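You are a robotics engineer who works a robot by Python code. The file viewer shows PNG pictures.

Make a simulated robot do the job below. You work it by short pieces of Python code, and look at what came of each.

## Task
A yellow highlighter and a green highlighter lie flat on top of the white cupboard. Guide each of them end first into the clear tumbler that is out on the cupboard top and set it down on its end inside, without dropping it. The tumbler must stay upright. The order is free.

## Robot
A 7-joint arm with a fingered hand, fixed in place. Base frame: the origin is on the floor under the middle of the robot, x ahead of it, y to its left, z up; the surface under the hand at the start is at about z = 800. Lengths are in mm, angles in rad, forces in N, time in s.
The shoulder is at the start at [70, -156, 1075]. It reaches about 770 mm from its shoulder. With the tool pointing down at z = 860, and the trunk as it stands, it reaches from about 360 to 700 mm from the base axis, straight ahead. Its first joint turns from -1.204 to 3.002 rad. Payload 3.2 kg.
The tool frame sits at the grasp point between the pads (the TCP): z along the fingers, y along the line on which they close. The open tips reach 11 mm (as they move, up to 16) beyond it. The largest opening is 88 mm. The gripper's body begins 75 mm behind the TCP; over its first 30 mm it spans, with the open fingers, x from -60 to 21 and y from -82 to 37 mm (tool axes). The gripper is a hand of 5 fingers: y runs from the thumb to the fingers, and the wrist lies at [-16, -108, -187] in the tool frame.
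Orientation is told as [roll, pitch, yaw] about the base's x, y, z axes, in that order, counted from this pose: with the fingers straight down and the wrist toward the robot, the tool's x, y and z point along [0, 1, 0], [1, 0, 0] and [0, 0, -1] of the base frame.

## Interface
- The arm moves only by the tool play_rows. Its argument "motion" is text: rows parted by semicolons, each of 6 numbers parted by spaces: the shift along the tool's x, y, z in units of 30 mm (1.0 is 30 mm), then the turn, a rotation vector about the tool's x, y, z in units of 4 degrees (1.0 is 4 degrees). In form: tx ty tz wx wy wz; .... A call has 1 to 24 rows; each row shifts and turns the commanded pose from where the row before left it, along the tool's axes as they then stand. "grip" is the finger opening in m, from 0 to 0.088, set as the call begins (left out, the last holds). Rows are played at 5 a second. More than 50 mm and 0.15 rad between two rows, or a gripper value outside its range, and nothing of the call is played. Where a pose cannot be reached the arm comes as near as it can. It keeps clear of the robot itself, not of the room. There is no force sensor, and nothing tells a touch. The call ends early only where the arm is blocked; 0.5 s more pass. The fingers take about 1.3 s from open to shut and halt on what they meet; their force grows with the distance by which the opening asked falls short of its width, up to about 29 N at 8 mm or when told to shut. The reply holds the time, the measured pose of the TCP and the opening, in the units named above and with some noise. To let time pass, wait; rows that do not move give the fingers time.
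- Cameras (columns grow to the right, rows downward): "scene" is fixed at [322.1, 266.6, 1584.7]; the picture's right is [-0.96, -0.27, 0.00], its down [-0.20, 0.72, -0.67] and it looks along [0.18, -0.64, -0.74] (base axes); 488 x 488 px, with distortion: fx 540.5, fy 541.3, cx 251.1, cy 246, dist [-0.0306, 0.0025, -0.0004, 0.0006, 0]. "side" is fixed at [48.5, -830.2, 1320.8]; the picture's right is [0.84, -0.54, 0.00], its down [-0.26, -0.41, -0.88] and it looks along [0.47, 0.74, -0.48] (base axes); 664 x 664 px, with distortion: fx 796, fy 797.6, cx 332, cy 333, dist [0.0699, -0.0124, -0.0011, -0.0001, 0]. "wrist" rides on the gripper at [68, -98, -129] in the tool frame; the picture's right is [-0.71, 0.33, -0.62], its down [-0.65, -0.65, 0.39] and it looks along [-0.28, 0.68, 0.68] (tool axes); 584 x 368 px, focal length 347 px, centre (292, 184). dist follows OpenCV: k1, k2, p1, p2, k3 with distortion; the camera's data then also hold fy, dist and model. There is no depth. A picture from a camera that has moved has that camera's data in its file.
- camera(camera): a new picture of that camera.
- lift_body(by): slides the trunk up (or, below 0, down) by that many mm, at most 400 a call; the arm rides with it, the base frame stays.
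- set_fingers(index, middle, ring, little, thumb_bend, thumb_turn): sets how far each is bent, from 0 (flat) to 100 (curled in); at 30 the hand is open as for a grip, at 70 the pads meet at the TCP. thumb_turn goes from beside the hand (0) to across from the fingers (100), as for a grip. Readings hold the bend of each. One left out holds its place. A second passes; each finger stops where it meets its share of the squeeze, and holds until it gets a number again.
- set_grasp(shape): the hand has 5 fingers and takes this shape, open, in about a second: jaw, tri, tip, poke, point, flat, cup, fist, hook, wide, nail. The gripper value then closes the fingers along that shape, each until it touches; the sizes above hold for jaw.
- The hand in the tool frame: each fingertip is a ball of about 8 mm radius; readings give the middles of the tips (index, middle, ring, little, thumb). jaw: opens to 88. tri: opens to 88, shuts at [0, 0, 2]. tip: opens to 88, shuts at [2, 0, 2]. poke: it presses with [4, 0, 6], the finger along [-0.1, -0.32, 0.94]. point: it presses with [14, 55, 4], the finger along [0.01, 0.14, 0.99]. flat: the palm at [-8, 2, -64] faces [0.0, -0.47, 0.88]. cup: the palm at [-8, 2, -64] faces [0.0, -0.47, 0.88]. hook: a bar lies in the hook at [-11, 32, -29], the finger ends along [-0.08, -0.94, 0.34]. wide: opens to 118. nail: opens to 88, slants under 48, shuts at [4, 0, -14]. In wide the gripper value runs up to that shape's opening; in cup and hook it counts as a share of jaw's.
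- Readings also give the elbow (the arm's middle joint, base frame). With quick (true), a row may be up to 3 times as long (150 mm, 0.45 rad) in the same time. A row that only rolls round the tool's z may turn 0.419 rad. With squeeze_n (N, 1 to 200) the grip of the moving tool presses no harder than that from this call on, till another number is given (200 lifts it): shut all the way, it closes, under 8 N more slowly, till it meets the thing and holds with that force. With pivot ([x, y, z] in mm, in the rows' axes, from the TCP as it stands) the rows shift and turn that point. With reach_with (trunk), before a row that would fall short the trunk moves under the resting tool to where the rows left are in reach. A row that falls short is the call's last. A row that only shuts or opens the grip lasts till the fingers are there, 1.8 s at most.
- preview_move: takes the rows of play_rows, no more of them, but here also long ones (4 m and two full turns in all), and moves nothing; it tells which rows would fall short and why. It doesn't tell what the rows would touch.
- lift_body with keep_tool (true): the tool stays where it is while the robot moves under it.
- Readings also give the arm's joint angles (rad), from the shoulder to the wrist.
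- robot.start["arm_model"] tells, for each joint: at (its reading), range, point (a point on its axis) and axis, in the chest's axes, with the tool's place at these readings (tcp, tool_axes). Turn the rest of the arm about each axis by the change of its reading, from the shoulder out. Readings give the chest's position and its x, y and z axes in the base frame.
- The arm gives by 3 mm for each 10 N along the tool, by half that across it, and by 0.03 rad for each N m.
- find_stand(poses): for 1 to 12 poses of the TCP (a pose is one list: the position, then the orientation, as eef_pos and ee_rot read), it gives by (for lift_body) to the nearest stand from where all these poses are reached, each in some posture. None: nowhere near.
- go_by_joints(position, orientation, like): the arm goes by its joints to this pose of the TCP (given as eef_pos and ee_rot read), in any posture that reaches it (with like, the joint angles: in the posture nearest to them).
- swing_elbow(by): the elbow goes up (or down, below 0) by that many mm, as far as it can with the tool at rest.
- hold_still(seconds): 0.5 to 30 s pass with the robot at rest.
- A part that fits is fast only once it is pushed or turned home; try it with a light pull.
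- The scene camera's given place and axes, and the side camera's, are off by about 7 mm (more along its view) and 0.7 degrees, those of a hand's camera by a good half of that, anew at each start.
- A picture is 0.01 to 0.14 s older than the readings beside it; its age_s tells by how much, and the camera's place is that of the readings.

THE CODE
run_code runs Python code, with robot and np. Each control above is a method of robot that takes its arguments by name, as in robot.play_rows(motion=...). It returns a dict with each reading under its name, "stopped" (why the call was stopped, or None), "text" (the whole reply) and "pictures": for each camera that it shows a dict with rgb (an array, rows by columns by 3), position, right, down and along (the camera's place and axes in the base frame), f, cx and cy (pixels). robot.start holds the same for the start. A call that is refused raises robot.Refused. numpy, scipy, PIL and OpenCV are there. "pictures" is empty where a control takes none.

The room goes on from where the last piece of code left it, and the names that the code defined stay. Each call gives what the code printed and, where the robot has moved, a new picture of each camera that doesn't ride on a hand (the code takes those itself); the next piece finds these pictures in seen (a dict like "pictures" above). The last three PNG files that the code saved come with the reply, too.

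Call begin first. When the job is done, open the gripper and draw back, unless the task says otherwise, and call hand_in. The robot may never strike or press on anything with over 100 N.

Request:
begin()

```text
The code runs in /workdir/runs/start0.
clock: 0.0
eef_pos: [443.2, -317.5, 1111.9]
ee_rot: [0.001, 0.0, -0.001]
finger_gap: 87.8
shape: jaw
bend: [30.0, 30.0, 30.0, 30.0, 30.0, 98.0]
fingertips: [[9.4, 50.2, -0.8], [-10.5, 51.2, 3.0], [-28.2, 51.0, -0.9], [-45.8, 46.7, -20.2], [-0.2, -51.8, 2.5]]
joint angles: [2.854, -0.367, -0.956, 1.798, -2.119, 1.152, 2.018]
elbow: [152.8, -89.2, 1299.8]
trunk travel left (down, up): [-700.0, 140.0]
chest position: [0.0, -0.7, 1073.8]
chest axes: [[1.0, 0.0004, -0.0004], [-0.0004, 1.0, 0.0011], [0.0004, -0.0011, 1.0]]
at 0 s; pictures: scene, side
```

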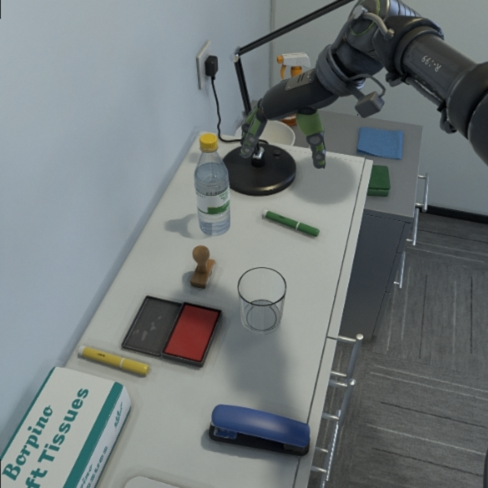

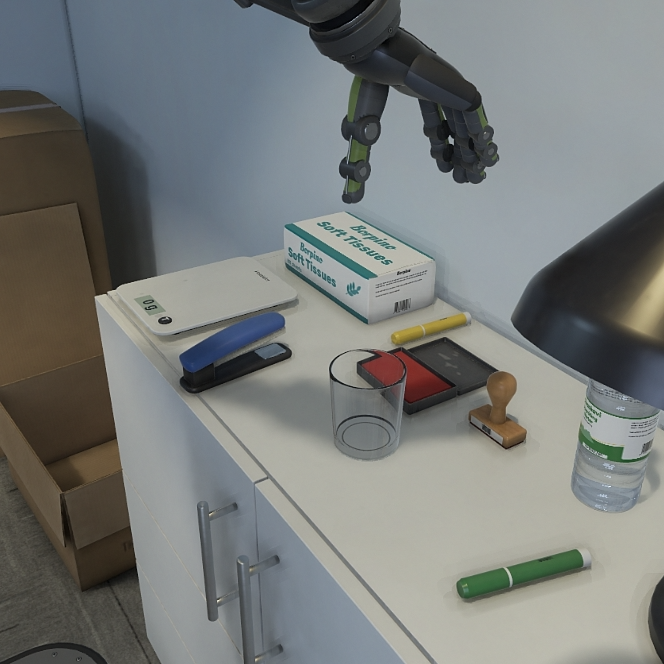

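```python
import numpy as np, cv2
from PIL import Image
s=robot.start
for k,v in s.items():
    if k not in('pictures',): print(k, v)
for k,v in s['pictures'].items():
    print(k,{a:b for a,b in v.items() if a!='rgb'})
w=robot.camera(camera='wrist')
print({k:(v if k!='pictures' else None) for k,v in w.items()})
p=w['pictures']['wrist']
print({a:b for a,b in p.items() if a!='rgb'})
def save(rgb,name,sc=2,crop=None):
    im=Image.fromarray(np.asarray(rgb).astype(np.uint8))
    if crop: im=im.crop(crop)
    im=im.resize((int(im.width*sc),int(im.height*sc)),Image.BICUBIC); im.save(name)
save(p['rgb'],'w.png',2)
save(s['pictures']['scene']['rgb'],'sc.png',2.5)
save(s['pictures']['side']['rgb'],'si.png',2)
```

```text
stopped None
text clock: 0.0
eef_pos: [443.2, -317.5, 1111.9]
ee_rot: [0.001, 0.0, -0.001]
finger_gap: 87.8
shape: jaw
bend: [30.0, 30.0, 30.0, 30.0, 30.0, 98.0]
fingertips: [[9.4, 50.2, -0.8], [-10.5, 51.2, 3.0], [-28.2, 51.0, -0.9], [-45.8, 46.7, -20.2], [-0.2, -51.8, 2.5]]
joint angles: [2.854, -0.367, -0.956, 1.798, -2.119, 1.152, 2.018]
elbow: [152.8, -89.2, 1299.8]
trunk travel left (down, up): [-700.0, 140.0]
chest position: [0.0, -0.7, 1073.8]
chest axes: [[1.0, 0.0004, -0.0004], [-0.0004, 1.0, 0.0011], [0.0004, -0.0011, 1.0]]
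clock 0.0
eef_pos [443.2, -317.5, 1111.9]
ee_rot [0.001, 0.0, -0.001]
finger_gap 87.8
shape jaw
bend [30.0, 30.0, 30.0, 30.0, 30.0, 98.0]
fingertips [[9.4, 50.2, -0.8], [-10.5, 51.2, 3.0], [-28.2, 51.0, -0.9], [-45.8, 46.7, -20.2], [-0.2, -51.8, 2.5]]
joint angles [2.854, -0.367, -0.956, 1.798, -2.119, 1.152, 2.018]
elbow [152.8, -89.2, 1299.8]
trunk travel left (down, up) [-700.0, 140.0]
chest position [0.0, -0.7, 1073.8]
chest axes [[1.0, 0.0004, -0.0004], [-0.0004, 1.0, 0.0011], [0.0004, -0.0011, 1.0]]
arm_model {'at': [2.85431, -0.36565, -0.95574, 1.79804, -2.11953, 1.15122, 2.01673], 'range': [[-1.15192, 2.96706], [-0.40143, 2.56563], [-2.56563, 2.56563], [0.03491, 2.51327], [-2.86234, 2.86234], [-2.00713, 2.00713], [-3.00197, 3.00197]], 'point': [[69.6, -88.9, 0.4], [69.6, -154.5, 0.5], [89.3, -127.8, 67.2], [153.2, -86.8, 226.2], [218.6, -161.6, 243.1], [333.9, -331.0, 225.2], [367.0, -331.1, 181.3]], 'axis': [[0.0, -1.0, 0.0011], [0.9591, -0.0003, -0.283], [0.2643, 0.3586, 0.8953], [0.725, 0.5383, -0.4296], [0.5602, -0.8238, -0.087], [0.7201, 0.4323, 0.5428], [0.6022, -0.0007, -0.7983]], 'slides': [False, False, False, False, False, False, False], 'tcp': [441.7, -315.0, 38.5], 'tool_axes': [[-0.0005, 1.0, -0.0012], [1.0, 0.0005, 0.0005], [0.0005, -0.0012, -1.0]]}
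scene {'position': array([ 322.1,  266.6, 1584.7]), 'right': array([-0.964, -0.266,  0.   ]), 'down': array([-0.1981,  0.7181, -0.6671]), 'along': array([ 0.1774, -0.6431, -0.745 ]), 'f': 540.5, 'cx': 251.1, 'cy': 246.0, 'fy': 541.3, 'dist': array([-0.0306,  0.0025, -0.0004,  0.0006,  0.    ]), 'model': 'radial', 'age_s': 0.05}
wrist {'position': array([ 343.9, -250. , 1240. ]), 'right': array([ 0.3318, -0.7073,  0.6241]), 'down': array([-0.6534, -0.6495, -0.3886]), 'along': array([ 0.6803, -0.2789, -0.6777]), 'f': 347.2, 'cx': 292.0, 'cy': 184.0, 'age_s': 0.021}
side {'position': array([  48.5, -830.2, 1320.8]), 'right': array([ 0.8441, -0.5362,  0.    ]), 'down': array([-0.2596, -0.4086, -0.875 ]), 'along': array([ 0.4692,  0.7386, -0.4841]), 'f': 796.0, 'cx': 332.0, 'cy': 333.0, 'fy': 797.6, 'dist': array([ 0.0699, -0.0124, -0.0011, -0.0001,  0.    ]), 'model': 'radial', 'age_s': 0.054}
{'stopped': None, 'text': 'taken', 'taken': '', 'pictures': None}
{'position': array([ 343.9, -250. , 1240. ]), 'right': array([ 0.3318, -0.7073,  0.6241]), 'down': array([-0.6534, -0.6495, -0.3886]), 'along': array([ 0.6803, -0.2789, -0.6777]), 'f': 347.2, 'cx': 292.0, 'cy': 184.0, 'age_s': 0.021}
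at 0 s; pictures: w.png, sc.png, si.png
```

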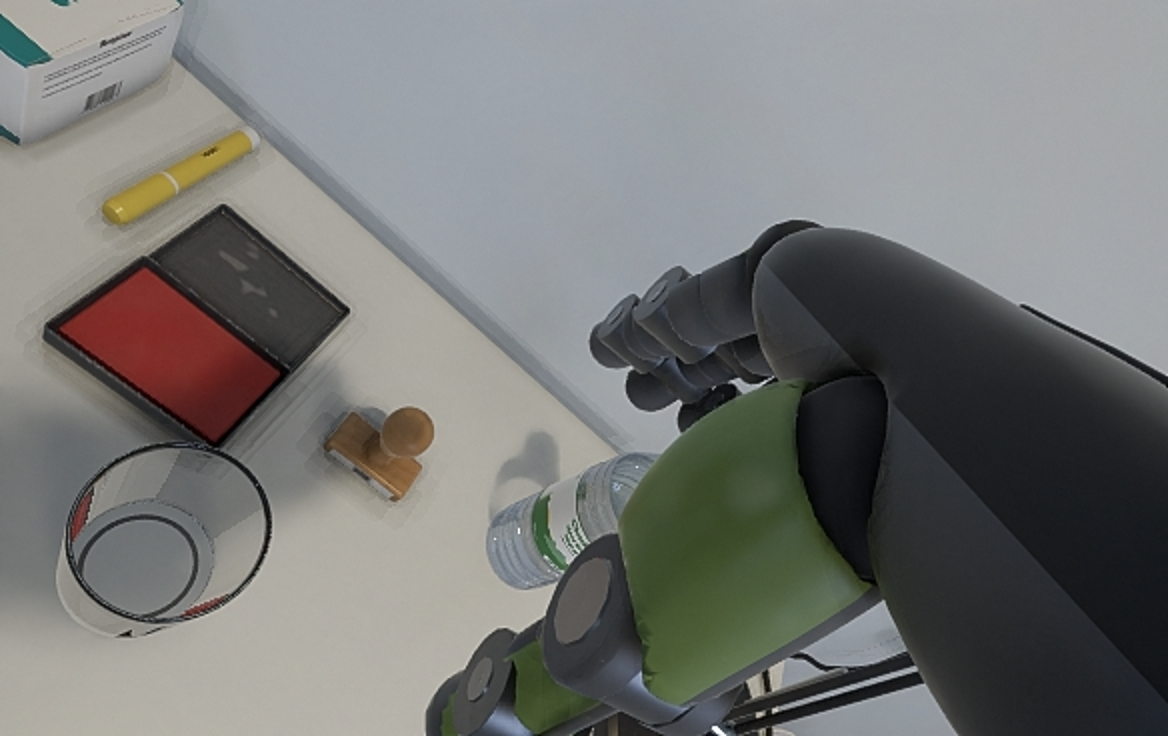

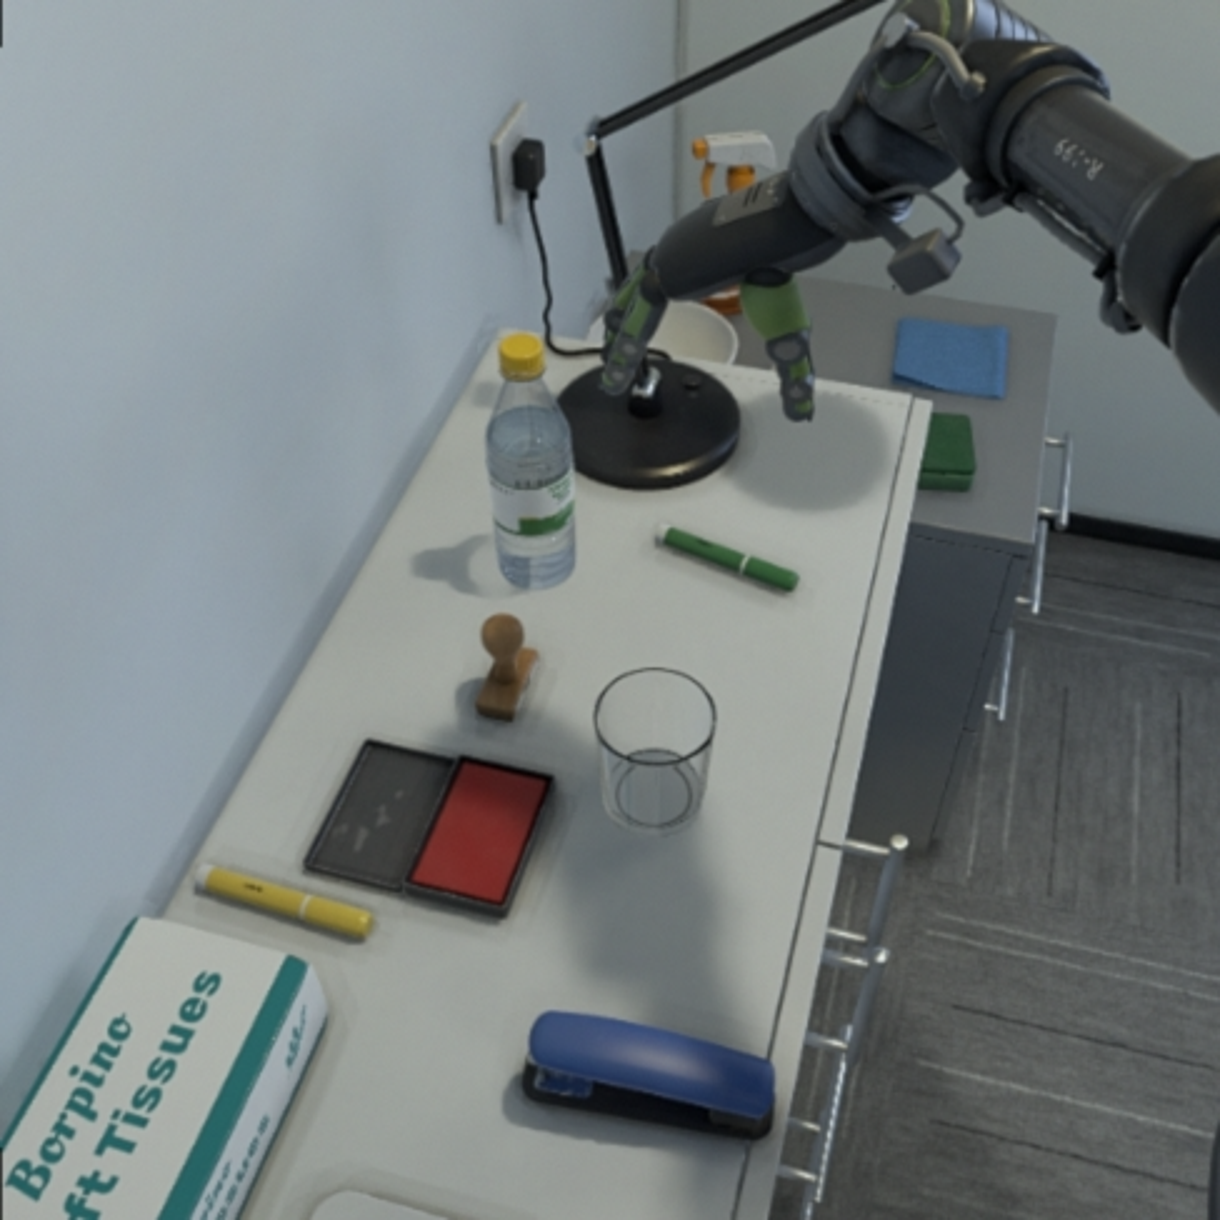

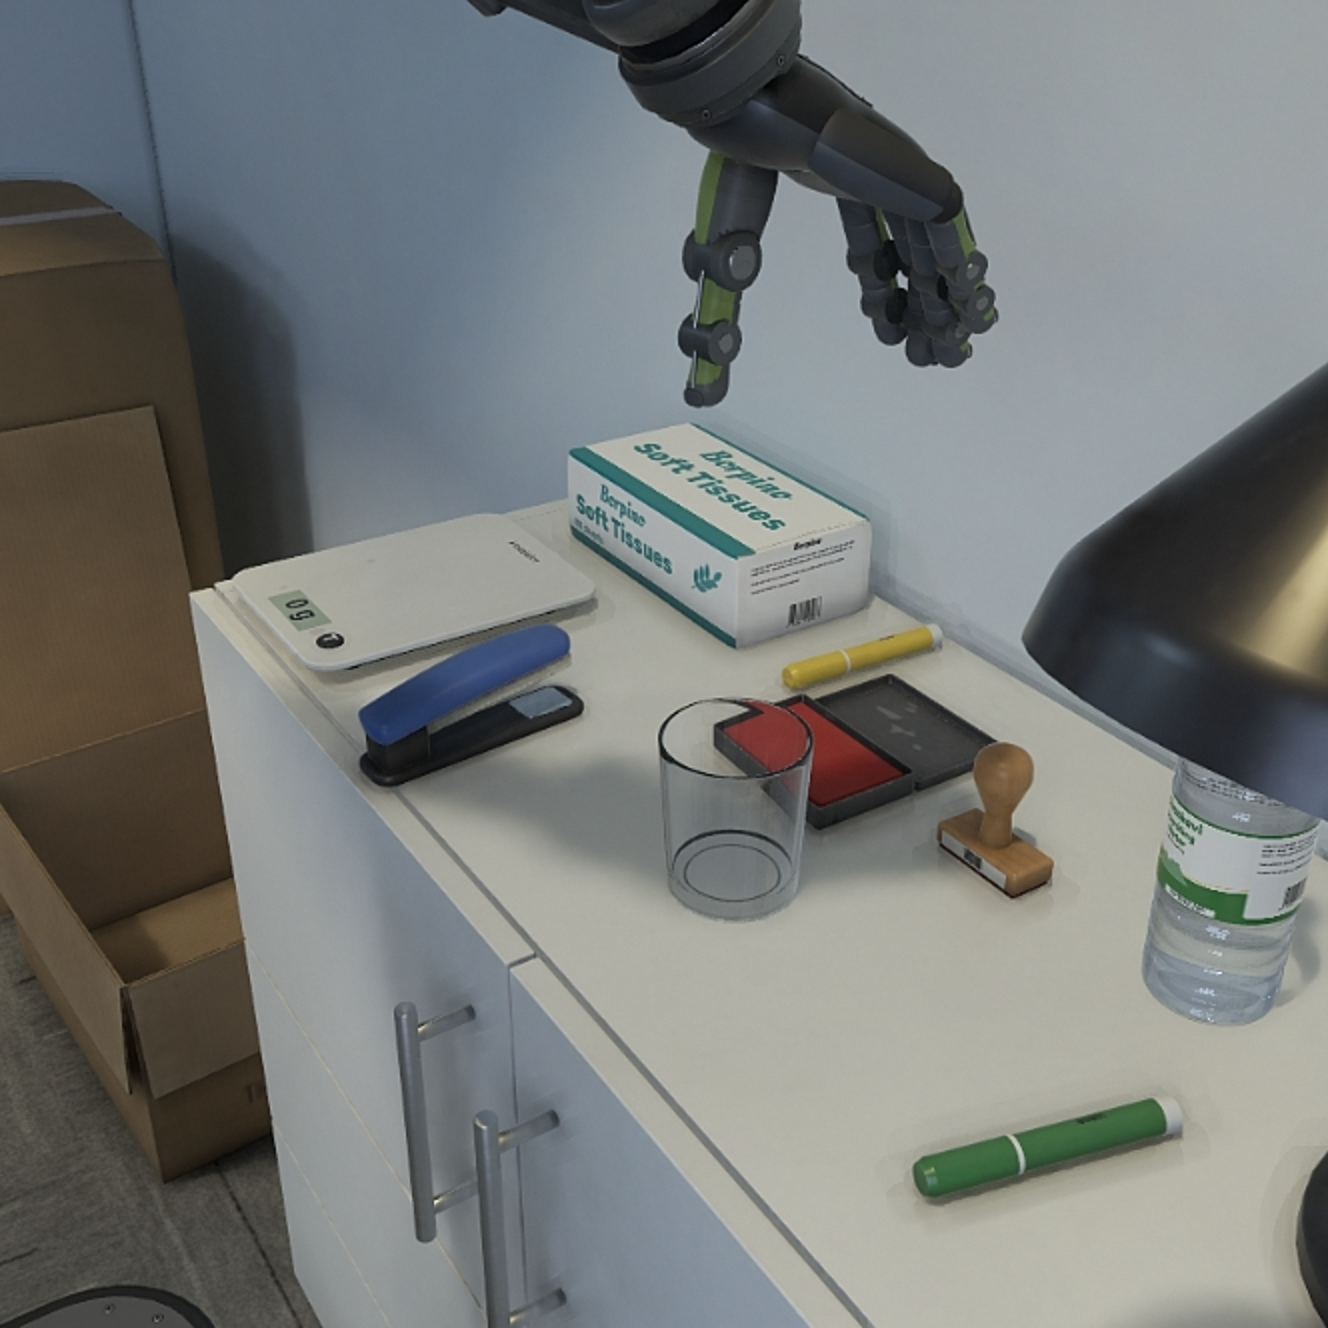

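```python
from scipy.spatial.transform import Rotation as Rot
from scipy.optimize import least_squares
np.set_printoptions(precision=1,suppress=True,linewidth=150)
def K(c): return np.array([[c['f'],0,c['cx']],[0,c.get('fy',c['f']),c['cy']],[0,0,1.]])
def D(c): return np.array(c.get('dist',np.zeros(5)),float)
def RC(c): return np.array([c['right'],c['down'],c['along']],float)
def ray(c,uv):
    n=cv2.undistortPoints(np.array([[uv]],float),K(c),D(c))[0,0]
    d=RC(c).T@np.array([n[0],n[1],1]); return np.array(c['position'],float),d/np.linalg.norm(d)
def proj(c,P):
    P=np.atleast_2d(np.array(P,float)); Q=(P-c['position'])@RC(c).T
    return cv2.projectPoints(Q,np.zeros(3),np.zeros(3),K(c),D(c))[0][:,0]
def onz(c,uv,z):
    o,d=ray(c,uv); return o+d*(z-o[2])/d[2]
def tri(obs):
    A=np.zeros((3,3));b=np.zeros(3);rs=[ray(c,uv) for c,uv in obs]
    for o,d in rs:
        M=np.eye(3)-np.outer(d,d);A+=M;b+=M@o
    P=np.linalg.solve(A,b)
    return P,np.array([np.linalg.norm(np.cross(P-o,d)) for o,d in rs])
SC=s['pictures']['scene'];SI=s['pictures']['side'];W0=p
def u(x,y,sc): return ((x+.5)/sc-.5,(y+.5)/sc-.5)
F={
'yel_white':[(200,877),(938,635),(255,138)],
'yel_ring':[(305,908),(846,661),(171,183)],
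'yel_cap':[(372,925),(786,678),(108,214)],
'gr_white':[(657,534),(1180,1114),None],
'gr_ring':[(745,564),(1017,1154),None],
'gr_cap':[(797,582),(917,1180),None],
'rim':[(655,716),(736,738),(169,532)],
'bot':[(654,788),(733,872),(139,567)],
'stamp':[(502,635),(1003,770),(407,432)],
'pad1':[(368,742),(1000,742),(349,311)],
'pad2':[(553,776),(818,812),(217,445)],
'pad3':[(306,862),(892,676),(224,206)],
'boxc':[(305,962),(741,560),(25,68)],
'boxc2':[(138,918),(871,522),None],
}
for k,v in F.items():
    obs=[(c,u(*x,sc)) for c,x,sc in zip((SC,SI,W0),v,(2.5,2,2)) if x]
    print(k,*tri(obs), '| pair', *tri(obs[:2]))
```

```text
yel_white [ 724.7 -109.7  805.4] [4.7 4.8 0.2] | pair [ 724.7 -109.6  805.4] [4.7 4.7]
yel_ring [ 646.5 -105.9  806.6] [4.1 5.4 1.4] | pair [ 647.1 -106.4  806.7] [4.7 4.7]
yel_cap [ 598.2 -103.8  808.7] [3.2 5.1 2.7] | pair [ 598.9 -105.4  808.3] [4. 4.]
gr_white [ 515.7 -506.9  802.8] [6.6 6.6] | pair [ 515.7 -506.9  802.8] [6.6 6.6]
gr_ring [ 437.5 -488.4  805.8] [5.7 5.7] | pair [ 437.5 -488.4  805.8] [5.7 5.7]
gr_cap [ 392.5 -477.6  807.1] [4.6 4.6] | pair [ 392.5 -477.6  807.1] [4.6 4.6]
rim [ 449.6 -255.2  889. ] [1.6 6.9 5.4] | pair [ 451.9 -256.9  889.2] [4.2 4.2]
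bot [ 449.9 -256.4  805.5] [2.  6.  4.2] | pair [ 451.5 -258.1  805.6] [3.9 3.9]
stamp [ 580.1 -320.2  859. ] [3.2 5.5 2.3] | pair [ 580.8 -320.9  859.7] [4.3 4.3]
pad1 [ 658.2 -241.7  808.7] [4.9 5.6 1.5] | pair [ 658.8 -240.9  809.1] [5.2 5.2]
pad2 [ 520.1 -242.6  812.1] [3.1 3.8 2.4] | pair [ 520.  -244.5  812.1] [3.1 3.1]
pad3 [ 660.  -137.3  806.5] [3.5 5.3 2.1] | pair [ 660.5 -138.4  806.5] [4.3 4.3]
boxc [603.6 -42.  867.8] [1.1 5.2 4.4] | pair [605.5 -43.7 867.6] [3. 3.]
boxc2 [714.8 -43.6 868.1] [4.1 4.1] | pair [714.8 -43.6 868.1] [4.1 4.1]
at 0 s; pictures: none, as the robot has not moved
```

```python
R0=np.array([[0,1,0],[1,0,0],[0,0,-1.]]).T
def Rof(rpy): return Rot.from_euler('xyz',rpy).as_matrix()@R0
def rpyof(R): return Rot.from_matrix(R@R0.T).as_euler('xyz')
ST={'r':s}
LOG=[]
def upd(r):
    ST['r']=r; return r
def cur(): 
    r=ST['r']; return np.array(r['eef_pos'],float),Rof(r['ee_rot'])
CMD={'p':cur()[0],'R':cur()[1]}
def rows_to(p0,Ra,p1,Rb,step=25,astep=0.09,ease=True):
    rv=Rot.from_matrix(Ra.T@Rb).as_rotvec()
    n=max(1,int(np.ceil(max(np.linalg.norm(p1-p0)/step,np.linalg.norm(rv)/astep))))
    rows=[];R=Ra.copy()
    for i in range(n):
        t=R.T@((p1-p0)/n)
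        rows.append(np.r_[t/30,rv/n/np.radians(4)])
        R=R@Rot.from_rotvec(rv/n).as_matrix()
    return rows
def txt(rows): return '; '.join(' '.join('%.5f'%x for x in r) for r in rows)
def show(r):
    print('t',r['clock'],'pos',r['eef_pos'],'rot',r['ee_rot'],'gap',r['finger_gap'],'stopped',r['stopped'],'\n  q',r['joint angles'],'elbow',r['elbow'],'chest z',r['chest position'][2])
def move(p,R=None,step=25,astep=0.09,quiet=False,**kw):
    p=np.array(p,float); R=CMD['R'] if R is None else R
    rows=rows_to(CMD['p'],CMD['R'],p,R,step,astep)
    for i in range(0,len(rows),24):
        r=upd(robot.play_rows(motion=txt(rows[i:i+24]),**kw))
        if r['stopped']:
            print('STOPPED',r['text']); CMD['p'],CMD['R']=cur(); return r
    CMD['p'],CMD['R']=p,R
    pc,Rc=cur()
    if not quiet:
        show(r); print('  err',pc-p,np.degrees(Rot.from_matrix(Rc@R.T).as_rotvec()))
    return r
def preview(p,R,frm=None):
    p0,Ra=frm if frm else (CMD['p'],CMD['R'])
    rows=rows_to(p0,Ra,np.array(p,float),R,45,0.14)
    return robot.preview_move(motion=txt(rows[:24]))['text']
def cam(n): return robot.camera(camera=n)['pictures'][n]
VIEWS=[]
def snap(names=('wrist','scene','side')):
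    d={n:cam(n) for n in names}; d['r']=ST['r']; VIEWS.append(d); return d
VIEWS.append({'wrist':W0,'scene':SC,'side':SI,'r':s})
print(preview([430,-120,1080],R0))
r=move([430,-120,1080],R0)
print(r['text'])
v=snap(); save(v['wrist']['rgb'],'w.png',2)
```

```text
would fall short: row 1, 2, 3, 4, 5 (row 1: the arm would meet the robot's body; short by 20.0 mm and 0.0 rad; another posture of the arm reaches the last pose; with reach_with the robot looks for a place from which the rows are in reach)
fingertips at the last pose, as now bent (base frame): [[479.0, -110.0, 1081.0], [481.0, -129.0, 1077.0], [480.0, -147.0, 1081.0], [476.0, -165.0, 1100.0], [377.0, -119.0, 1078.0]]
t 1.0 pos [442.5, -315.7, 1111.0] rot [0.001, 0.0, -0.001] gap 87.8 stopped None 
  q [2.855, -0.37, -0.955, 1.799, -2.119, 1.154, 2.019] elbow [152.7, -86.5, 1300.2] chest z 1073.8
  err [  12.5 -195.7   31. ] [ 0.1 -0.  -0.1]
clock: 1.0
eef_pos: [442.5, -315.7, 1111.0]
ee_rot: [0.001, 0.0, -0.001]
finger_gap: 87.8
shape: jaw
bend: [30.0, 30.0, 30.0, 30.0, 30.0, 98.0]
fingertips: [[9.4, 50.2, -0.8], [-10.5, 51.2, 3.0], [-28.2, 51.0, -0.9], [-45.8, 46.7, -20.2], [-0.2, -51.8, 2.5]]
joint angles: [2.855, -0.37, -0.955, 1.799, -2.119, 1.154, 2.019]
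elbow: [152.7, -86.5, 1300.2]
out of reach, approached as far as the arm can: row 1 (row 1: the arm would meet the robot's body; short by 22.0 mm and 0.0 rad)
joints allow a turn about the tool's z of: [0.0, -1.571]
trunk travel left (down, up): [-700.0, 140.0]
chest position: [-0.1, -0.6, 1073.8]
chest axes: [[1.0, -0.0001, -0.0003], [0.0001, 1.0, 0.001], [0.0003, -0.001, 1.0]]
at 1 s; pictures: scene, side, w.png
```

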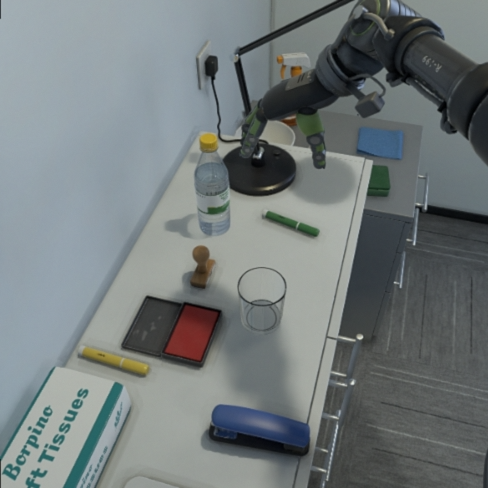

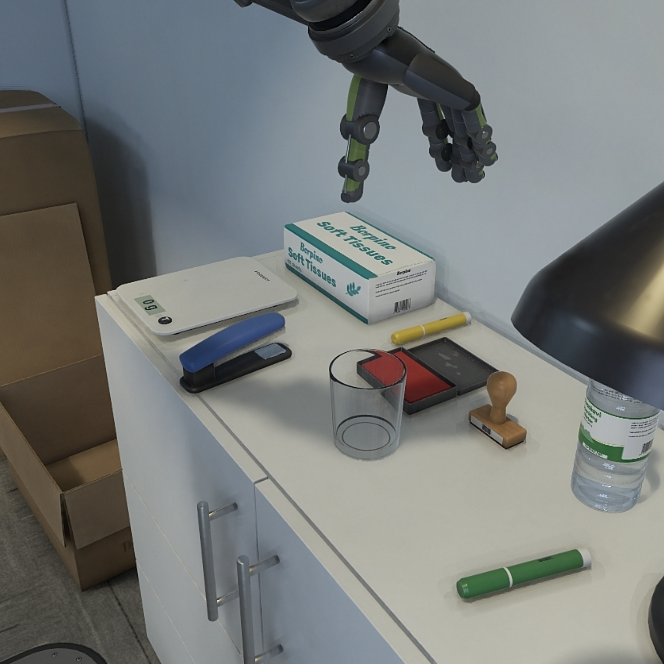

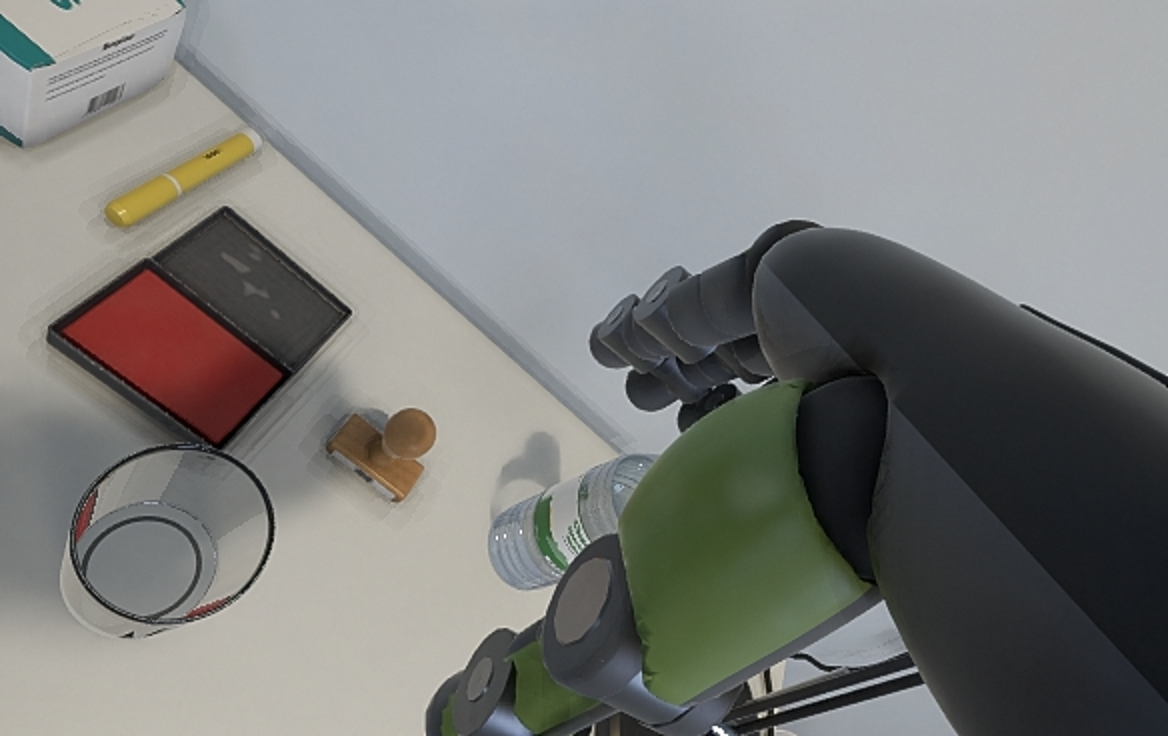

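```python
CMD['p'],CMD['R']=cur()
AM=s['arm_model']; Q0=np.array(AM['at']); RNG=np.array(AM['range']); PT=np.array(AM['point']); AX=np.array(AM['axis']); AX/=np.linalg.norm(AX,axis=1)[:,None]
T0p=np.array(AM['tcp']); T0R=np.array(AM['tool_axes']).T
def fk(q,cz=None):
    cz=ST['r']['chest position'][2] if cz is None else cz
    R=np.eye(3);t=np.array([0,-0.7,cz]);pts=[];axs=[]
    for i in range(7):
        pts.append(R@PT[i]+t);axs.append(R@AX[i])
        Ri=Rot.from_rotvec(AX[i]*(q[i]-Q0[i])).as_matrix()
        t=t+R@(PT[i]-Ri@PT[i]);R=R@Ri
    return R@T0p+t,R@T0R,np.array(pts),np.array(axs)
def ik(p,R,q0,cz=None,wq=0.0,it=60,margin=0.05):
    q=np.array(q0,float)
    for _ in range(it):
        pp,RR,pts,axs=fk(q,cz)
        e=np.r_[(p-pp)/300,Rot.from_matrix(R@RR.T).as_rotvec()]
        if np.linalg.norm(e)<1e-4: break
        J=np.vstack([np.cross(axs,pp-pts).T/300,axs.T])
        dq=J.T@np.linalg.solve(J@J.T+1e-3*np.eye(6),e)
        dq*=min(1,0.4/np.abs(dq).max())
        q=np.clip(q+dq,RNG[:,0]+margin,RNG[:,1]-margin)
    return q,np.linalg.norm(e)
def iks(p,R,cz=None,n=40,seed=0):
    g=np.random.default_rng(seed);out=[]
    for _ in range(n):
        q,e=ik(np.array(p,float),R,g.uniform(RNG[:,0],RNG[:,1]),cz)
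        if e<1e-3: out.append(q)
    return out
def marg(q): return np.minimum(q-RNG[:,0],RNG[:,1]-q).min()
def pq(q,cz=None):
    pts=fk(q,cz)[2]
    print('q',' '.join('%5.2f'%x for x in q),' m %.2f'%marg(q),'elb',pts[3],'wr',pts[5])
print(fk(ST['r']['joint angles']))
print(fk(np.zeros(7))[:3])
def Rpick(head,a):
    # head: direction of tool -x in the table plane (deg); a: tilt, +x side toward the table
    h=np.radians(head); d=np.array([np.cos(h),np.sin(h),0]); z=np.array([0,0,-1.]); x=-d; y=np.cross(z,x)
    return np.array([x,y,z]).T@Rot.from_rotvec([0,-np.radians(a),0]).as_matrix()
print(np.round(Rpick(0,20),2).tolist())
for name,p_,R_ in [('start',[443,-317,1112],R0),('yel',[615,-105,810],Rpick(-3,20)),('gr',[410,-482,810],Rpick(-13,20))]:
    print(name)
    L=iks(p_,R_); L.sort(key=lambda q:-marg(q))
    for q in L[:10]: pq(q)
```

```text
(array([ 441.7, -314.2, 1112.8]), array([[-0.,  1., -0.],
       [ 1.,  0., -0.],
       [-0., -0., -1.]]), array([[  69.6,  -89.6, 1074.2],
       [  69.6, -155.2, 1074.3],
       [  89.2, -128.2, 1140.9],
       [ 153. ,  -86.4, 1299.8],
       [ 218.5, -161.1, 1316.9],
       [ 334. , -330.4, 1299.5],
       [ 367.1, -330.4, 1255.6]]), array([[ 0. , -1. ,  0. ],
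       [ 1. , -0. , -0.3],
       [ 0.3,  0.4,  0.9],
       [ 0.7,  0.5, -0.4],
       [ 0.6, -0.8, -0.1],
       [ 0.7,  0.4,  0.5],
       [ 0.6,  0. , -0.8]]))
(array([  43.6, -139.8,  309.3]), array([[-0. ,  0.8, -0.6],
       [ 1. , -0. , -0. ],
       [-0. , -0.6, -0.8]]), array([[  69.6,  -89.6, 1074.2],
       [  69.6, -155.2, 1074.2],
       [  69.6, -155.3,  999.7],
       [  41.6, -155.4,  825.8],
       [  69.7, -155.6,  729. ],
       [  69.9, -155.9,  523.3],
       [  69.9, -155.9,  468.3]]))
[[-0.94, 0.0, 0.34], [0.0, 1.0, 0.0], [-0.34, 0.0, -0.94]]
start
q  2.40  1.48  1.43  1.79 -1.54 -1.61  0.31  m 0.39 elb [ 106.9 -399.9 1109.9] wr [ 335.3 -333.3 1298.8]
q  1.86  1.47  2.01  1.79 -1.59 -1.66  0.31  m 0.35 elb [ 115.  -399.7 1100.4] wr [ 335.3 -333.2 1298.8]
q  1.84  1.47  2.03  1.79  1.55  1.66 -2.83  m 0.17 elb [ 115.2 -399.7 1100.1] wr [ 335.2 -333.2 1298.7]
q  1.59  1.45  2.29  1.79  1.52  1.69 -2.83  m 0.17 elb [ 120.3 -399.2 1094.4] wr [ 335.2 -333.2 1298.7]
q -1.04  1.67 -1.40  1.79 -1.57 -1.64  0.31  m 0.12 elb [ 111.1 -399.8 1104.9] wr [ 335.3 -333.3 1298.8]
q -1.10  1.67 -1.33  1.79 -1.57 -1.64  0.31  m 0.05 elb [ 112.1 -399.8 1103.8] wr [ 335.3 -333.3 1298.8]
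q  2.86 -0.35 -0.94  1.79  1.01 -1.14 -1.12  m 0.05 elb [ 152.5  -90.8 1301.2] wr [ 335.2 -333.4 1298.7]
q  1.40  1.42  2.52  1.79  1.49  1.72 -2.83  m 0.05 elb [ 126.6 -398.3 1087.6] wr [ 335.2 -333.2 1298.7]
q  2.92 -0.31 -0.88  1.79  0.94 -1.09 -1.08  m 0.05 elb [ 141.1  -99.8 1307.4] wr [ 335.3 -333.3 1298.7]
q  1.40  1.42  2.52  1.79 -1.65 -1.72  0.31  m 0.05 elb [ 126.8 -398.2 1087.6] wr [ 335.3 -333.3 1298.8]
yel
q  1.64  0.67  1.14  1.09 -0.67 -0.79 -1.63  m 1.05 elb [ 280.8 -289.1 1078.1] wr [ 560.9 -210.1  991. ]
q  1.78  0.60  0.86  1.09 -0.36 -0.74 -1.77  m 1.00 elb [ 286.2 -277.  1102.3] wr [ 560.9 -210.1  991. ]
q  1.82  0.56  0.77  1.09 -0.24 -0.73 -1.83  m 0.96 elb [ 288.2 -271.2 1110.1] wr [ 560.9 -210.1  991. ]
q  1.83  0.56  0.75  1.09 -0.21 -0.72 -1.84  m 0.96 elb [ 288.6 -269.8 1111.9] wr [ 560.8 -210.1  991. ]
q  1.83  0.55  0.74  1.09 -0.21 -0.72 -1.84  m 0.96 elb [ 288.7 -269.6 1112.1] wr [ 560.9 -210.1  991. ]
q  1.28  0.70  1.80  1.09 -1.23 -0.98 -1.45  m 0.77 elb [ 270.4 -294.1 1020.1] wr [ 560.8 -210.1  991. ]
q  1.52  0.70  1.37  1.09  2.25  0.85  1.60  m 0.61 elb [ 276.7 -294.4 1057.6] wr [ 560.8 -210.   991. ]
q  2.01  0.16  0.04  1.09  0.82 -0.83 -2.32  m 0.56 elb [ 304.  -193.7 1152.4] wr [ 560.8 -210.1  991. ]
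q  1.13  0.66  2.07  1.09  1.70  1.09  1.72  m 0.50 elb [ 267.  -287.1  995.7] wr [ 560.8 -210.   991. ]
q  2.00  0.02 -0.17  1.09 -2.04  0.93  0.73  m 0.42 elb [ 307.1 -164.2 1151.8] wr [ 560.8 -210.   991.1]
gr
q  1.24  1.56  1.60  1.04 -0.67 -1.30 -2.20  m 0.71 elb [  99.9 -403.2 1065.1] wr [ 338.4 -576.1  991. ]
q  2.13  0.77 -0.69  1.05 -2.19  1.39  0.28  m 0.61 elb [ 222.4 -340.4 1143.9] wr [ 338.4 -576.   991.1]
q  2.40  1.53  0.38  1.04 -0.61 -1.28 -2.22  m 0.56 elb [ 102.  -403.1 1071.6] wr [ 338.4 -576.1  991. ]
q  0.75  1.55  2.10  1.04 -0.68 -1.30 -2.20  m 0.47 elb [  99.4 -403.2 1063.6] wr [ 338.4 -576.1  991. ]
q  2.56  1.26 -0.19  1.04 -0.08 -1.20 -2.45  m 0.41 elb [ 131.6 -393.4 1118.1] wr [ 338.4 -576.1  991. ]
q  1.68  1.56  1.15  1.04  2.48  1.29  0.94  m 0.38 elb [ 100.1 -403.2 1066.4] wr [ 338.4 -576.   991. ]
q  2.41  1.06 -0.38  1.04  0.32 -1.22 -2.63  m 0.37 elb [ 163.9 -377.2 1140.3] wr [ 338.4 -576.1  991. ]
q  2.41  1.06 -0.38  1.04  0.33 -1.22 -2.64  m 0.37 elb [ 164.6 -376.8 1140.5] wr [ 338.4 -576.1  991. ]
q  2.14  1.55  0.68  1.04  2.50  1.29  0.93  m 0.36 elb [ 100.8 -403.2 1068.5] wr [ 338.4 -576.   991. ]
q  0.61  1.55  2.25  1.04 -0.69 -1.30 -2.19  m 0.31 elb [  99.2 -403.2 1063. ] wr [ 338.4 -576.1  991. ]
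at 1 s; pictures: none, as the robot has not moved
```

```python
def path(qa,qb,n=10):
    for t in np.linspace(0,1,n+1):
        q=qa+(qb-qa)*t; pp,RR,pts,_=fk(q)
        print('%.1f'%t,'tcp',pp,'wr',pts[5],'elb',pts[3],'cam',pp+RR@[68,-98,-129])
qa=np.array(ST['r']['joint angles'])
for p_,R_ in [([500,-130,1060],Rpick(-30,30)),([480,-200,1080],Rpick(-45,30))]:
    L=iks(p_,R_,n=60); L=[q for q in L if q[5]<0]; L.sort(key=lambda q:np.abs(q-qa).sum())
    print(p_)
    for q in L[:8]: pq(q)
    q,e=ik(np.array(p_,float),R_,[1.6,.7,1.1,1.6,-.7,-.8,-1.2]); pq(q); path(qa,q)
```

```text
[500, -130, 1060]
q  1.45  1.14  2.23  2.01 -1.69 -1.34 -0.37  m 0.34 elb [ 194.7 -371.7 1076.5] wr [ 377.5 -183.6 1229.9]
q  1.21  1.02  2.52  2.01 -1.80 -1.47 -0.39  m 0.05 elb [ 211.8 -358.8 1045.1] wr [ 377.5 -183.6 1229.9]
q  1.21  1.02  2.52  2.01 -1.80 -1.47 -0.39  m 0.05 elb [ 211.8 -358.8 1045.1] wr [ 377.5 -183.6 1229.9]
q -1.10  1.92 -1.57  2.01 -1.53 -1.14 -0.36  m 0.05 elb [ 169.4 -378.7 1125.2] wr [ 377.5 -183.6 1229.9]
q -0.28  2.11 -2.50  2.01 -1.21 -0.82 -0.44  m 0.06 elb [ 130.9 -359.3 1204.9] wr [ 377.5 -183.6 1229.9]
q -0.27  2.12 -2.52  2.01 -1.20 -0.82 -0.44  m 0.05 elb [ 130.2 -358.5 1206.5] wr [ 377.5 -183.6 1229.9]
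q  2.67  1.13  0.87  2.01 -1.33 -0.93 -0.40  m 0.30 elb [ 143.3 -370.2 1178.4] wr [ 377.5 -183.6 1229.9]
0.0 tcp [ 441.7 -314.2 1112.8] wr [ 334.  -330.4 1299.5] elb [ 153.   -86.4 1299.8] cam [ 343.6 -246.2 1241.7]
0.1 tcp [ 484.3 -307.6 1058.8] wr [ 367.8 -334.6 1238.9] elb [ 163.  -119.7 1303.5] cam [ 367.5 -252.2 1177.8]
0.2 tcp [ 519.1 -288.  1012.2] wr [ 393.2 -322.9 1184.4] elb [ 171.  -152.9 1302.8] cam [ 387.4 -243.6 1119.7]
0.3 tcp [ 545.4 -259.2  976.7] wr [ 411.2 -298.9 1141.4] elb [ 176.9 -185.6 1298.1] cam [ 402.8 -223.2 1072.7]
0.4 tcp [ 563.  -225.8  954.2] wr [ 422.6 -267.2 1113.3] elb [ 180.3 -217.3 1289.7] cam [ 413.  -195.5 1040.5]
0.5 tcp [ 571.8 -191.9  945.4] wr [ 428.3 -233.2 1101.7] elb [ 181.2 -247.8 1278. ] cam [ 417.4 -165.9 1025.1]
0.6 tcp [ 572.2 -161.4  950. ] wr [ 428.9 -202.3 1106.6] elb [ 179.4 -276.7 1263.2] cam [ 415.3 -140.  1026.2]
0.7 tcp [ 564.6 -137.5  966.4] wr [ 424.5 -179.1 1125.7] elb [ 174.8 -303.8 1245.6] cam [ 406.7 -122.7 1041.9]
0.8 tcp [ 549.8 -123.1  992.5] wr [ 415.  -167.3 1155.6] elb [ 167.2 -328.7 1225.5] cam [ 391.6 -117.9 1068.8]
0.9 tcp [ 528.1 -120.3 1025. ] wr [ 399.6 -168.8 1192. ] elb [ 156.8 -351.  1203.1] cam [ 370.5 -127.9 1102.4]
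1.0 tcp [ 500. -130. 1060.] wr [ 377.5 -183.6 1229.9] elb [ 143.3 -370.2 1178.4] cam [ 344.1 -153.2 1137.7]
[480, -200, 1080]
q  1.34  1.26  2.44  2.06 -1.76 -1.48 -0.24  m 0.13 elb [ 164.4 -386.6 1073.9] wr [ 347.8 -220.1 1249.9]
q -1.10  1.78 -1.47  2.06 -1.62 -1.32 -0.22  m 0.05 elb [ 138.5 -392.4 1112.7] wr [ 347.8 -220.1 1249.9]
q -0.33  1.84 -2.31  2.06 -1.49 -1.16 -0.22  m 0.26 elb [ 115.4 -388.8 1150.8] wr [ 347.8 -220.1 1249.9]
q  1.27  1.24  2.52  2.06 -1.78 -1.51 -0.25  m 0.05 elb [ 168.8 -384.6 1067.7] wr [ 347.8 -220.1 1249.9]
q  1.27  1.24  2.52  2.06 -1.78 -1.51 -0.25  m 0.05 elb [ 168.8 -384.6 1067.7] wr [ 347.8 -220.1 1249.9]
q  1.27  1.24  2.52  2.06 -1.78 -1.51 -0.25  m 0.05 elb [ 168.8 -384.6 1067.6] wr [ 347.8 -220.1 1249.9]
q -0.15  1.90 -2.52  2.06 -1.43 -1.09 -0.23  m 0.05 elb [ 106.  -384.4 1167.2] wr [ 347.8 -220.1 1249.9]
q  2.81  1.30  0.84  2.06 -1.49 -1.15 -0.22  m 0.15 elb [ 115.4 -388.8 1150.8] wr [ 347.8 -220.1 1249.9]
0.0 tcp [ 441.7 -314.2 1112.8] wr [ 334.  -330.4 1299.5] elb [ 153.   -86.4 1299.8] cam [ 343.6 -246.2 1241.7]
0.1 tcp [ 481.8 -315.9 1060.1] wr [ 363.1 -339.7 1239.2] elb [ 159.7 -124.  1305.4] cam [ 366.  -257.1 1178.5]
0.2 tcp [ 515.3 -303.  1015.3] wr [ 385.7 -331.5 1186. ] elb [ 164.1 -161.6 1305.7] cam [ 385.3 -251.6 1121.8]
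0.3 tcp [ 541.2 -279.8  982.4] wr [ 402.2 -309.9 1145.2] elb [ 166.2 -198.5 1300.8] cam [ 400.9 -233.  1077.2]
0.4 tcp [ 559.  -251.3  963.6] wr [ 413.  -280.  1120.5] elb [ 165.9 -234.  1291.1] cam [ 411.8 -206.8 1048.6]
0.5 tcp [ 568.1 -222.2  959.4] wr [ 418.3 -247.9 1113.2] elb [ 163.2 -267.6 1277. ] cam [ 416.7 -178.8 1037.5]
0.6 tcp [ 568.1 -197.3  968.8] wr [ 417.9 -219.6 1122.7] elb [ 158.1 -298.8 1258.8] cam [ 414.6 -155.1 1043. ]
0.7 tcp [ 559.2 -180.3  989.4] wr [ 411.3 -200.2 1145.9] elb [ 150.7 -327.1 1236.8] cam [ 404.4 -140.7 1062.5]
0.8 tcp [ 541.4 -174.2 1017.8] wr [ 397.9 -193.  1178.5] elb [ 141.  -351.9 1211.2] cam [ 385.8 -139.6 1091.7]
0.9 tcp [ 514.9 -180.7 1049.6] wr [ 376.9 -199.9 1215. ] elb [ 129.2 -372.6 1182.4] cam [ 358.7 -153.4 1125.3]
1.0 tcp [ 480. -200. 1080.] wr [ 347.8 -220.1 1249.9] elb [ 115.4 -388.8 1150.8] cam [ 323.5 -182.  1157.7]
at 1 s; pictures: none, as the robot has not moved
```

```python
def sync():
    CMD['p'],CMD['R']=cur()
def move(p,R=None,step=25,astep=0.09,quiet=False,**kw):
    p=np.array(p,float); R=CMD['R'] if R is None else R
    rows=rows_to(CMD['p'],CMD['R'],p,R,step,astep)
    for i in range(0,len(rows),24):
        r=upd(robot.play_rows(motion=txt(rows[i:i+24]),**kw))
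        if r['stopped'] or 'out of reach' in r['text']:
            print('STOPPED',r['text']); sync(); raise RuntimeError('short')
    CMD['p'],CMD['R']=p,R
    pc,Rc=cur()
    if not quiet:
        show(r); print('  err',pc-p,np.degrees(Rot.from_matrix(Rc@R.T).as_rotvec()))
    return r
r=upd(robot.lift_body(by=100)); show(r); sync()
pt=np.array([500,-130,1170.]);Rt=Rpick(-30,30)
q,e=ik(pt,Rt,[2.3,1.1,1.2,2.0,-1.4,-1.0,-.4]); pq(q); path(np.array(r['joint angles']),q,5)
try:
    r=upd(robot.go_by_joints(position=pt.tolist(),orientation=rpyof(Rt).tolist(),like=q.tolist())); print(r['text']); sync()
except robot.Refused as e: print('refused',e)
v=snap(); save(v['wrist']['rgb'],'w.png',2)
```

```text
t 2.8 pos [442.7, -315.3, 1211.6] rot [0.001, 0.0, -0.001] gap 87.8 stopped None 
  q [2.857, -0.372, -0.955, 1.801, -2.119, 1.154, 2.019] elbow [152.5, -87.9, 1398.2] chest z 1173.8
q  2.38  1.18  1.22  1.99 -1.42 -1.06 -0.38  m 0.53 elb [ 158.3 -375.3 1253.2] wr [ 377.5 -183.6 1339.9]
0.0 tcp [ 441.3 -313.9 1213.2] wr [ 333.5 -330.  1399.9] elb [ 152.5  -86.  1399.8] cam [ 343.1 -245.8 1342. ]
0.2 tcp [ 522.6 -263.5 1080. ] wr [ 409.6 -305.3 1259.5] elb [ 184.7 -153.7 1396.3] cam [ 395.7 -226.3 1195.7]
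0.4 tcp [ 559.1 -170.4 1010. ] wr [ 436.4 -227.2 1178.8] elb [ 204.6 -218.8 1374.9] cam [ 414.3 -155.9 1108.5]
0.6 tcp [ 563.6  -93.1 1020. ] wr [ 435.8 -153.5 1183.6] elb [ 208.5 -279.1 1341.3] cam [ 410.4  -91.2 1106.1]
0.8 tcp [ 545.   -75.5 1087.3] wr [ 418.8 -134.2 1252.8] elb [ 193.6 -332.6 1299.5] cam [ 389.2  -84.8 1167.9]
1.0 tcp [ 500. -130. 1170.] wr [ 377.5 -183.6 1339.9] elb [ 158.3 -375.3 1253.2] cam [ 344.1 -153.2 1247.7]
clock: 6.7
eef_pos: [501.6, -129.7, 1170.4]
ee_rot: [-0.523, -0.002, 1.05]
finger_gap: 87.9
shape: jaw
bend: [30.0, 30.0, 30.0, 30.0, 30.0, 98.0]
fingertips: [[9.4, 50.2, -0.8], [-10.5, 51.2, 3.0], [-28.2, 51.0, -0.9], [-45.1, 47.2, -19.5], [-0.2, -51.8, 2.5]]
joint angles: [2.457, 1.168, 1.136, 1.99, -1.391, -1.035, -0.382]
elbow: [154.3, -371.9, 1260.8]
trunk travel left (down, up): [-800.0, 40.0]
chest position: [-0.4, -0.5, 1174.3]
chest axes: [[1.0, 0.0, -0.0005], [0.0, 1.0, 0.0014], [0.0005, -0.0014, 1.0]]
at 7 s; pictures: scene, side, w.png
```

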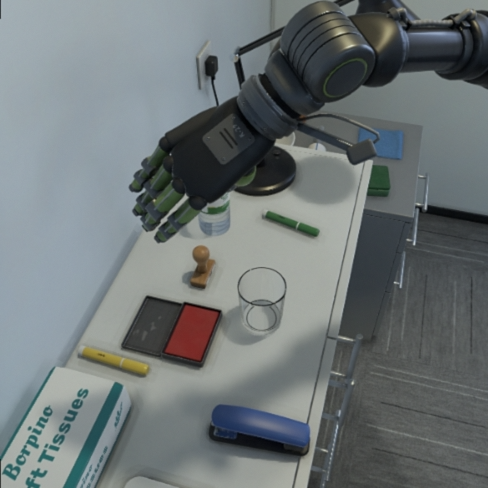

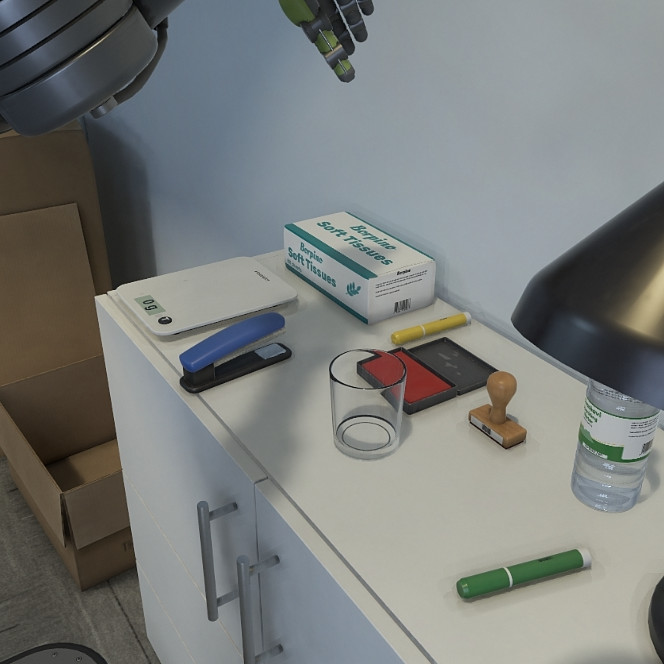

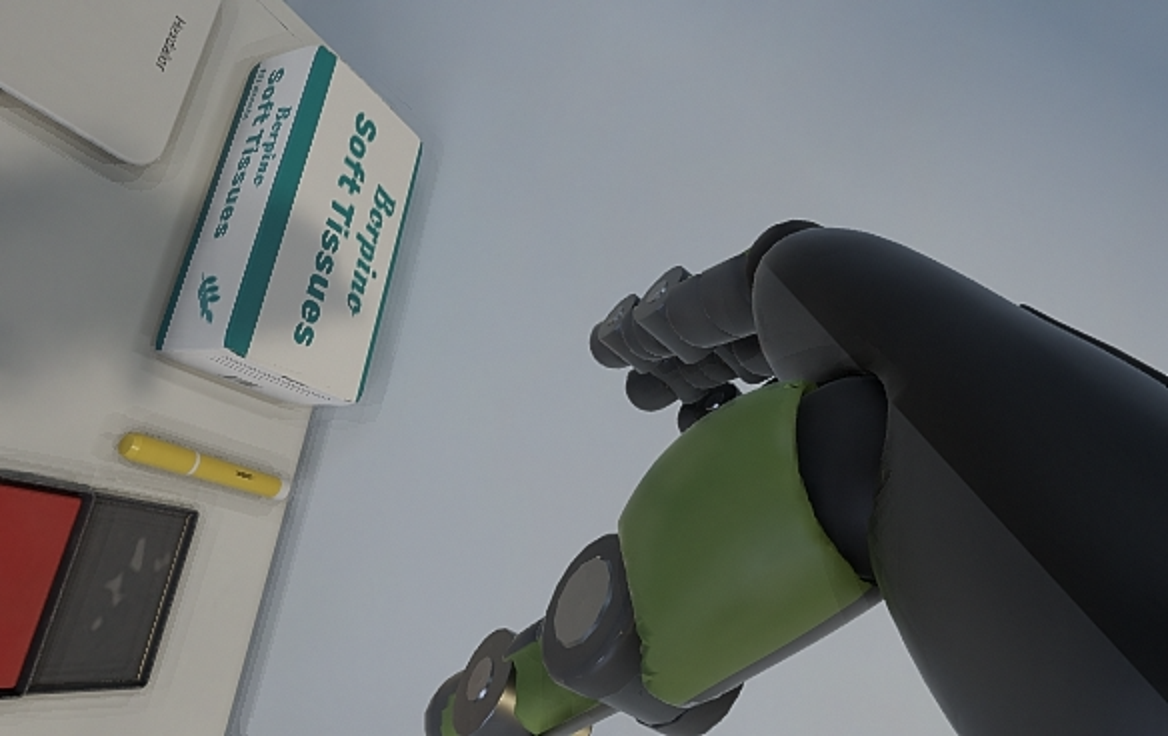

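```python
r=move([500,-150,1040],Rpick(-10,15))
Z='0 0 0 0 0 0'
def grip(g,n=1,**kw):
    r=upd(robot.play_rows(motion='; '.join([Z]*n),grip=g,**kw)); return r
ims=[]
for sh in ('tri','tip','nail'):
    r=upd(robot.set_grasp(shape=sh)); print(sh,r['finger_gap'],r['bend'],r['fingertips'])
    row=[]
    for g in (0.04,0.03,0.016):
        r=grip(g); print('  ',g,r['finger_gap'],r['bend'],r['fingertips'])
    v=snap()
    c=proj(v['side'],r['eef_pos'])[0]; a=Image.fromarray(v['side']['rgb']).crop((int(c[0]-130),int(c[1]-150),int(c[0]+70),int(c[1]+50))).resize((460,460),Image.BICUBIC)
    c=proj(v['scene'],r['eef_pos'])[0]; b=Image.fromarray(v['scene']['rgb']).crop((int(c[0]-70),int(c[1]-130),int(c[0]+110),int(c[1]+50))).resize((460,460),Image.BICUBIC)
    w_=Image.fromarray(v['wrist']['rgb']).resize((730,460),Image.BICUBIC)
    ims.append(np.hstack([a,b,w_]))
Image.fromarray(np.vstack(ims)).save('shapes.png')
```

```text
t 8.4 pos [498.9, -149.8, 1040.0] rot [-0.258, 0.001, 1.39] gap 87.9 stopped None 
  q [2.112, 1.204, 1.094, 1.785, -0.99, -0.984, -1.065] elbow [172.5, -378.5, 1223.0] chest z 1176.0
  err [-1.1  0.2  0. ] [-0.   0.2 -0.4]
tri 87.9 [30.0, 30.0, 92.0, 92.0, 30.0, 98.0] [[9.9, 50.4, -1.4], [-10.5, 51.2, 3.0], [-29.5, -3.5, -41.9], [-41.6, -7.3, -46.4], [0.0, -53.8, 1.6]]
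   0.04 40.2 [53.0, 53.0, 96.0, 97.0, 53.0, 100.0] [[9.6, 27.2, 3.1], [-9.5, 26.1, 2.8], [-28.7, -5.1, -47.9], [-41.8, -6.0, -53.0], [-0.4, -26.3, 2.4]]
   0.03 31.9 [55.0, 59.0, 96.0, 97.0, 57.0, 100.0] [[8.9, 24.6, 3.6], [-8.6, 21.1, 3.0], [-28.7, -5.1, -47.9], [-41.8, -6.0, -53.0], [1.6, -19.1, 0.2]]
   0.016 13.8 [63.0, 63.0, 95.0, 96.0, 64.0, 100.0] [[10.0, 14.7, 1.9], [-9.0, 14.1, 4.2], [-29.6, -3.7, -47.5], [-41.8, -6.0, -53.0], [-0.3, -15.2, 3.0]]
tip 82.9 [33.0, 91.0, 95.0, 96.0, 32.0, 98.0] [[2.5, 46.2, -1.0], [-10.5, -2.0, -36.7], [-29.6, -3.7, -47.5], [-41.8, -6.0, -53.0], [-0.1, -51.2, 2.9]]
   0.04 37.3 [54.0, 93.0, 95.0, 96.0, 50.0, 100.0] [[1.4, 24.7, 0.8], [-10.6, -1.1, -40.3], [-29.6, -3.7, -47.5], [-41.8, -6.0, -53.0], [-0.3, -28.5, 1.8]]
   0.03 36.3 [58.0, 93.0, 95.0, 96.0, 56.0, 100.0] [[2.1, 24.0, 2.2], [-10.6, -1.1, -40.3], [-28.2, -4.4, -46.8], [-42.2, -7.8, -51.9], [-0.2, -23.1, 1.9]]
   0.016 13.7 [64.0, 93.0, 95.0, 97.0, 62.0, 100.0] [[2.7, 13.7, 1.5], [-10.6, -1.1, -40.3], [-28.2, -4.4, -46.8], [-42.5, -6.3, -53.1], [0.4, -14.8, 2.1]]
nail 87.1 [31.0, 93.0, 95.0, 97.0, 31.0, 97.0] [[1.2, 49.7, -1.9], [-10.6, -1.1, -40.3], [-28.2, -4.4, -46.8], [-42.5, -6.3, -53.1], [-0.2, -51.1, 3.4]]
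   0.04 40.6 [67.0, 93.0, 95.0, 96.0, 45.0, 99.0] [[3.9, 27.7, -14.1], [-10.6, -1.1, -40.3], [-28.2, -4.4, -46.8], [-42.5, -6.3, -53.1], [2.4, -29.0, -13.7]]
   0.03 28.6 [71.0, 93.0, 95.0, 96.0, 45.0, 100.0] [[4.0, 21.5, -14.0], [-10.6, -1.1, -40.3], [-28.2, -4.4, -46.8], [-42.5, -6.3, -53.1], [2.7, -23.2, -12.9]]
   0.016 16.6 [74.0, 93.0, 95.0, 96.0, 45.0, 100.0] [[5.1, 16.6, -14.8], [-10.6, -1.1, -40.3], [-28.9, -4.0, -47.2], [-42.5, -6.3, -53.1], [3.3, -17.5, -14.1]]
at 23 s; pictures: scene, side, shapes.png
```

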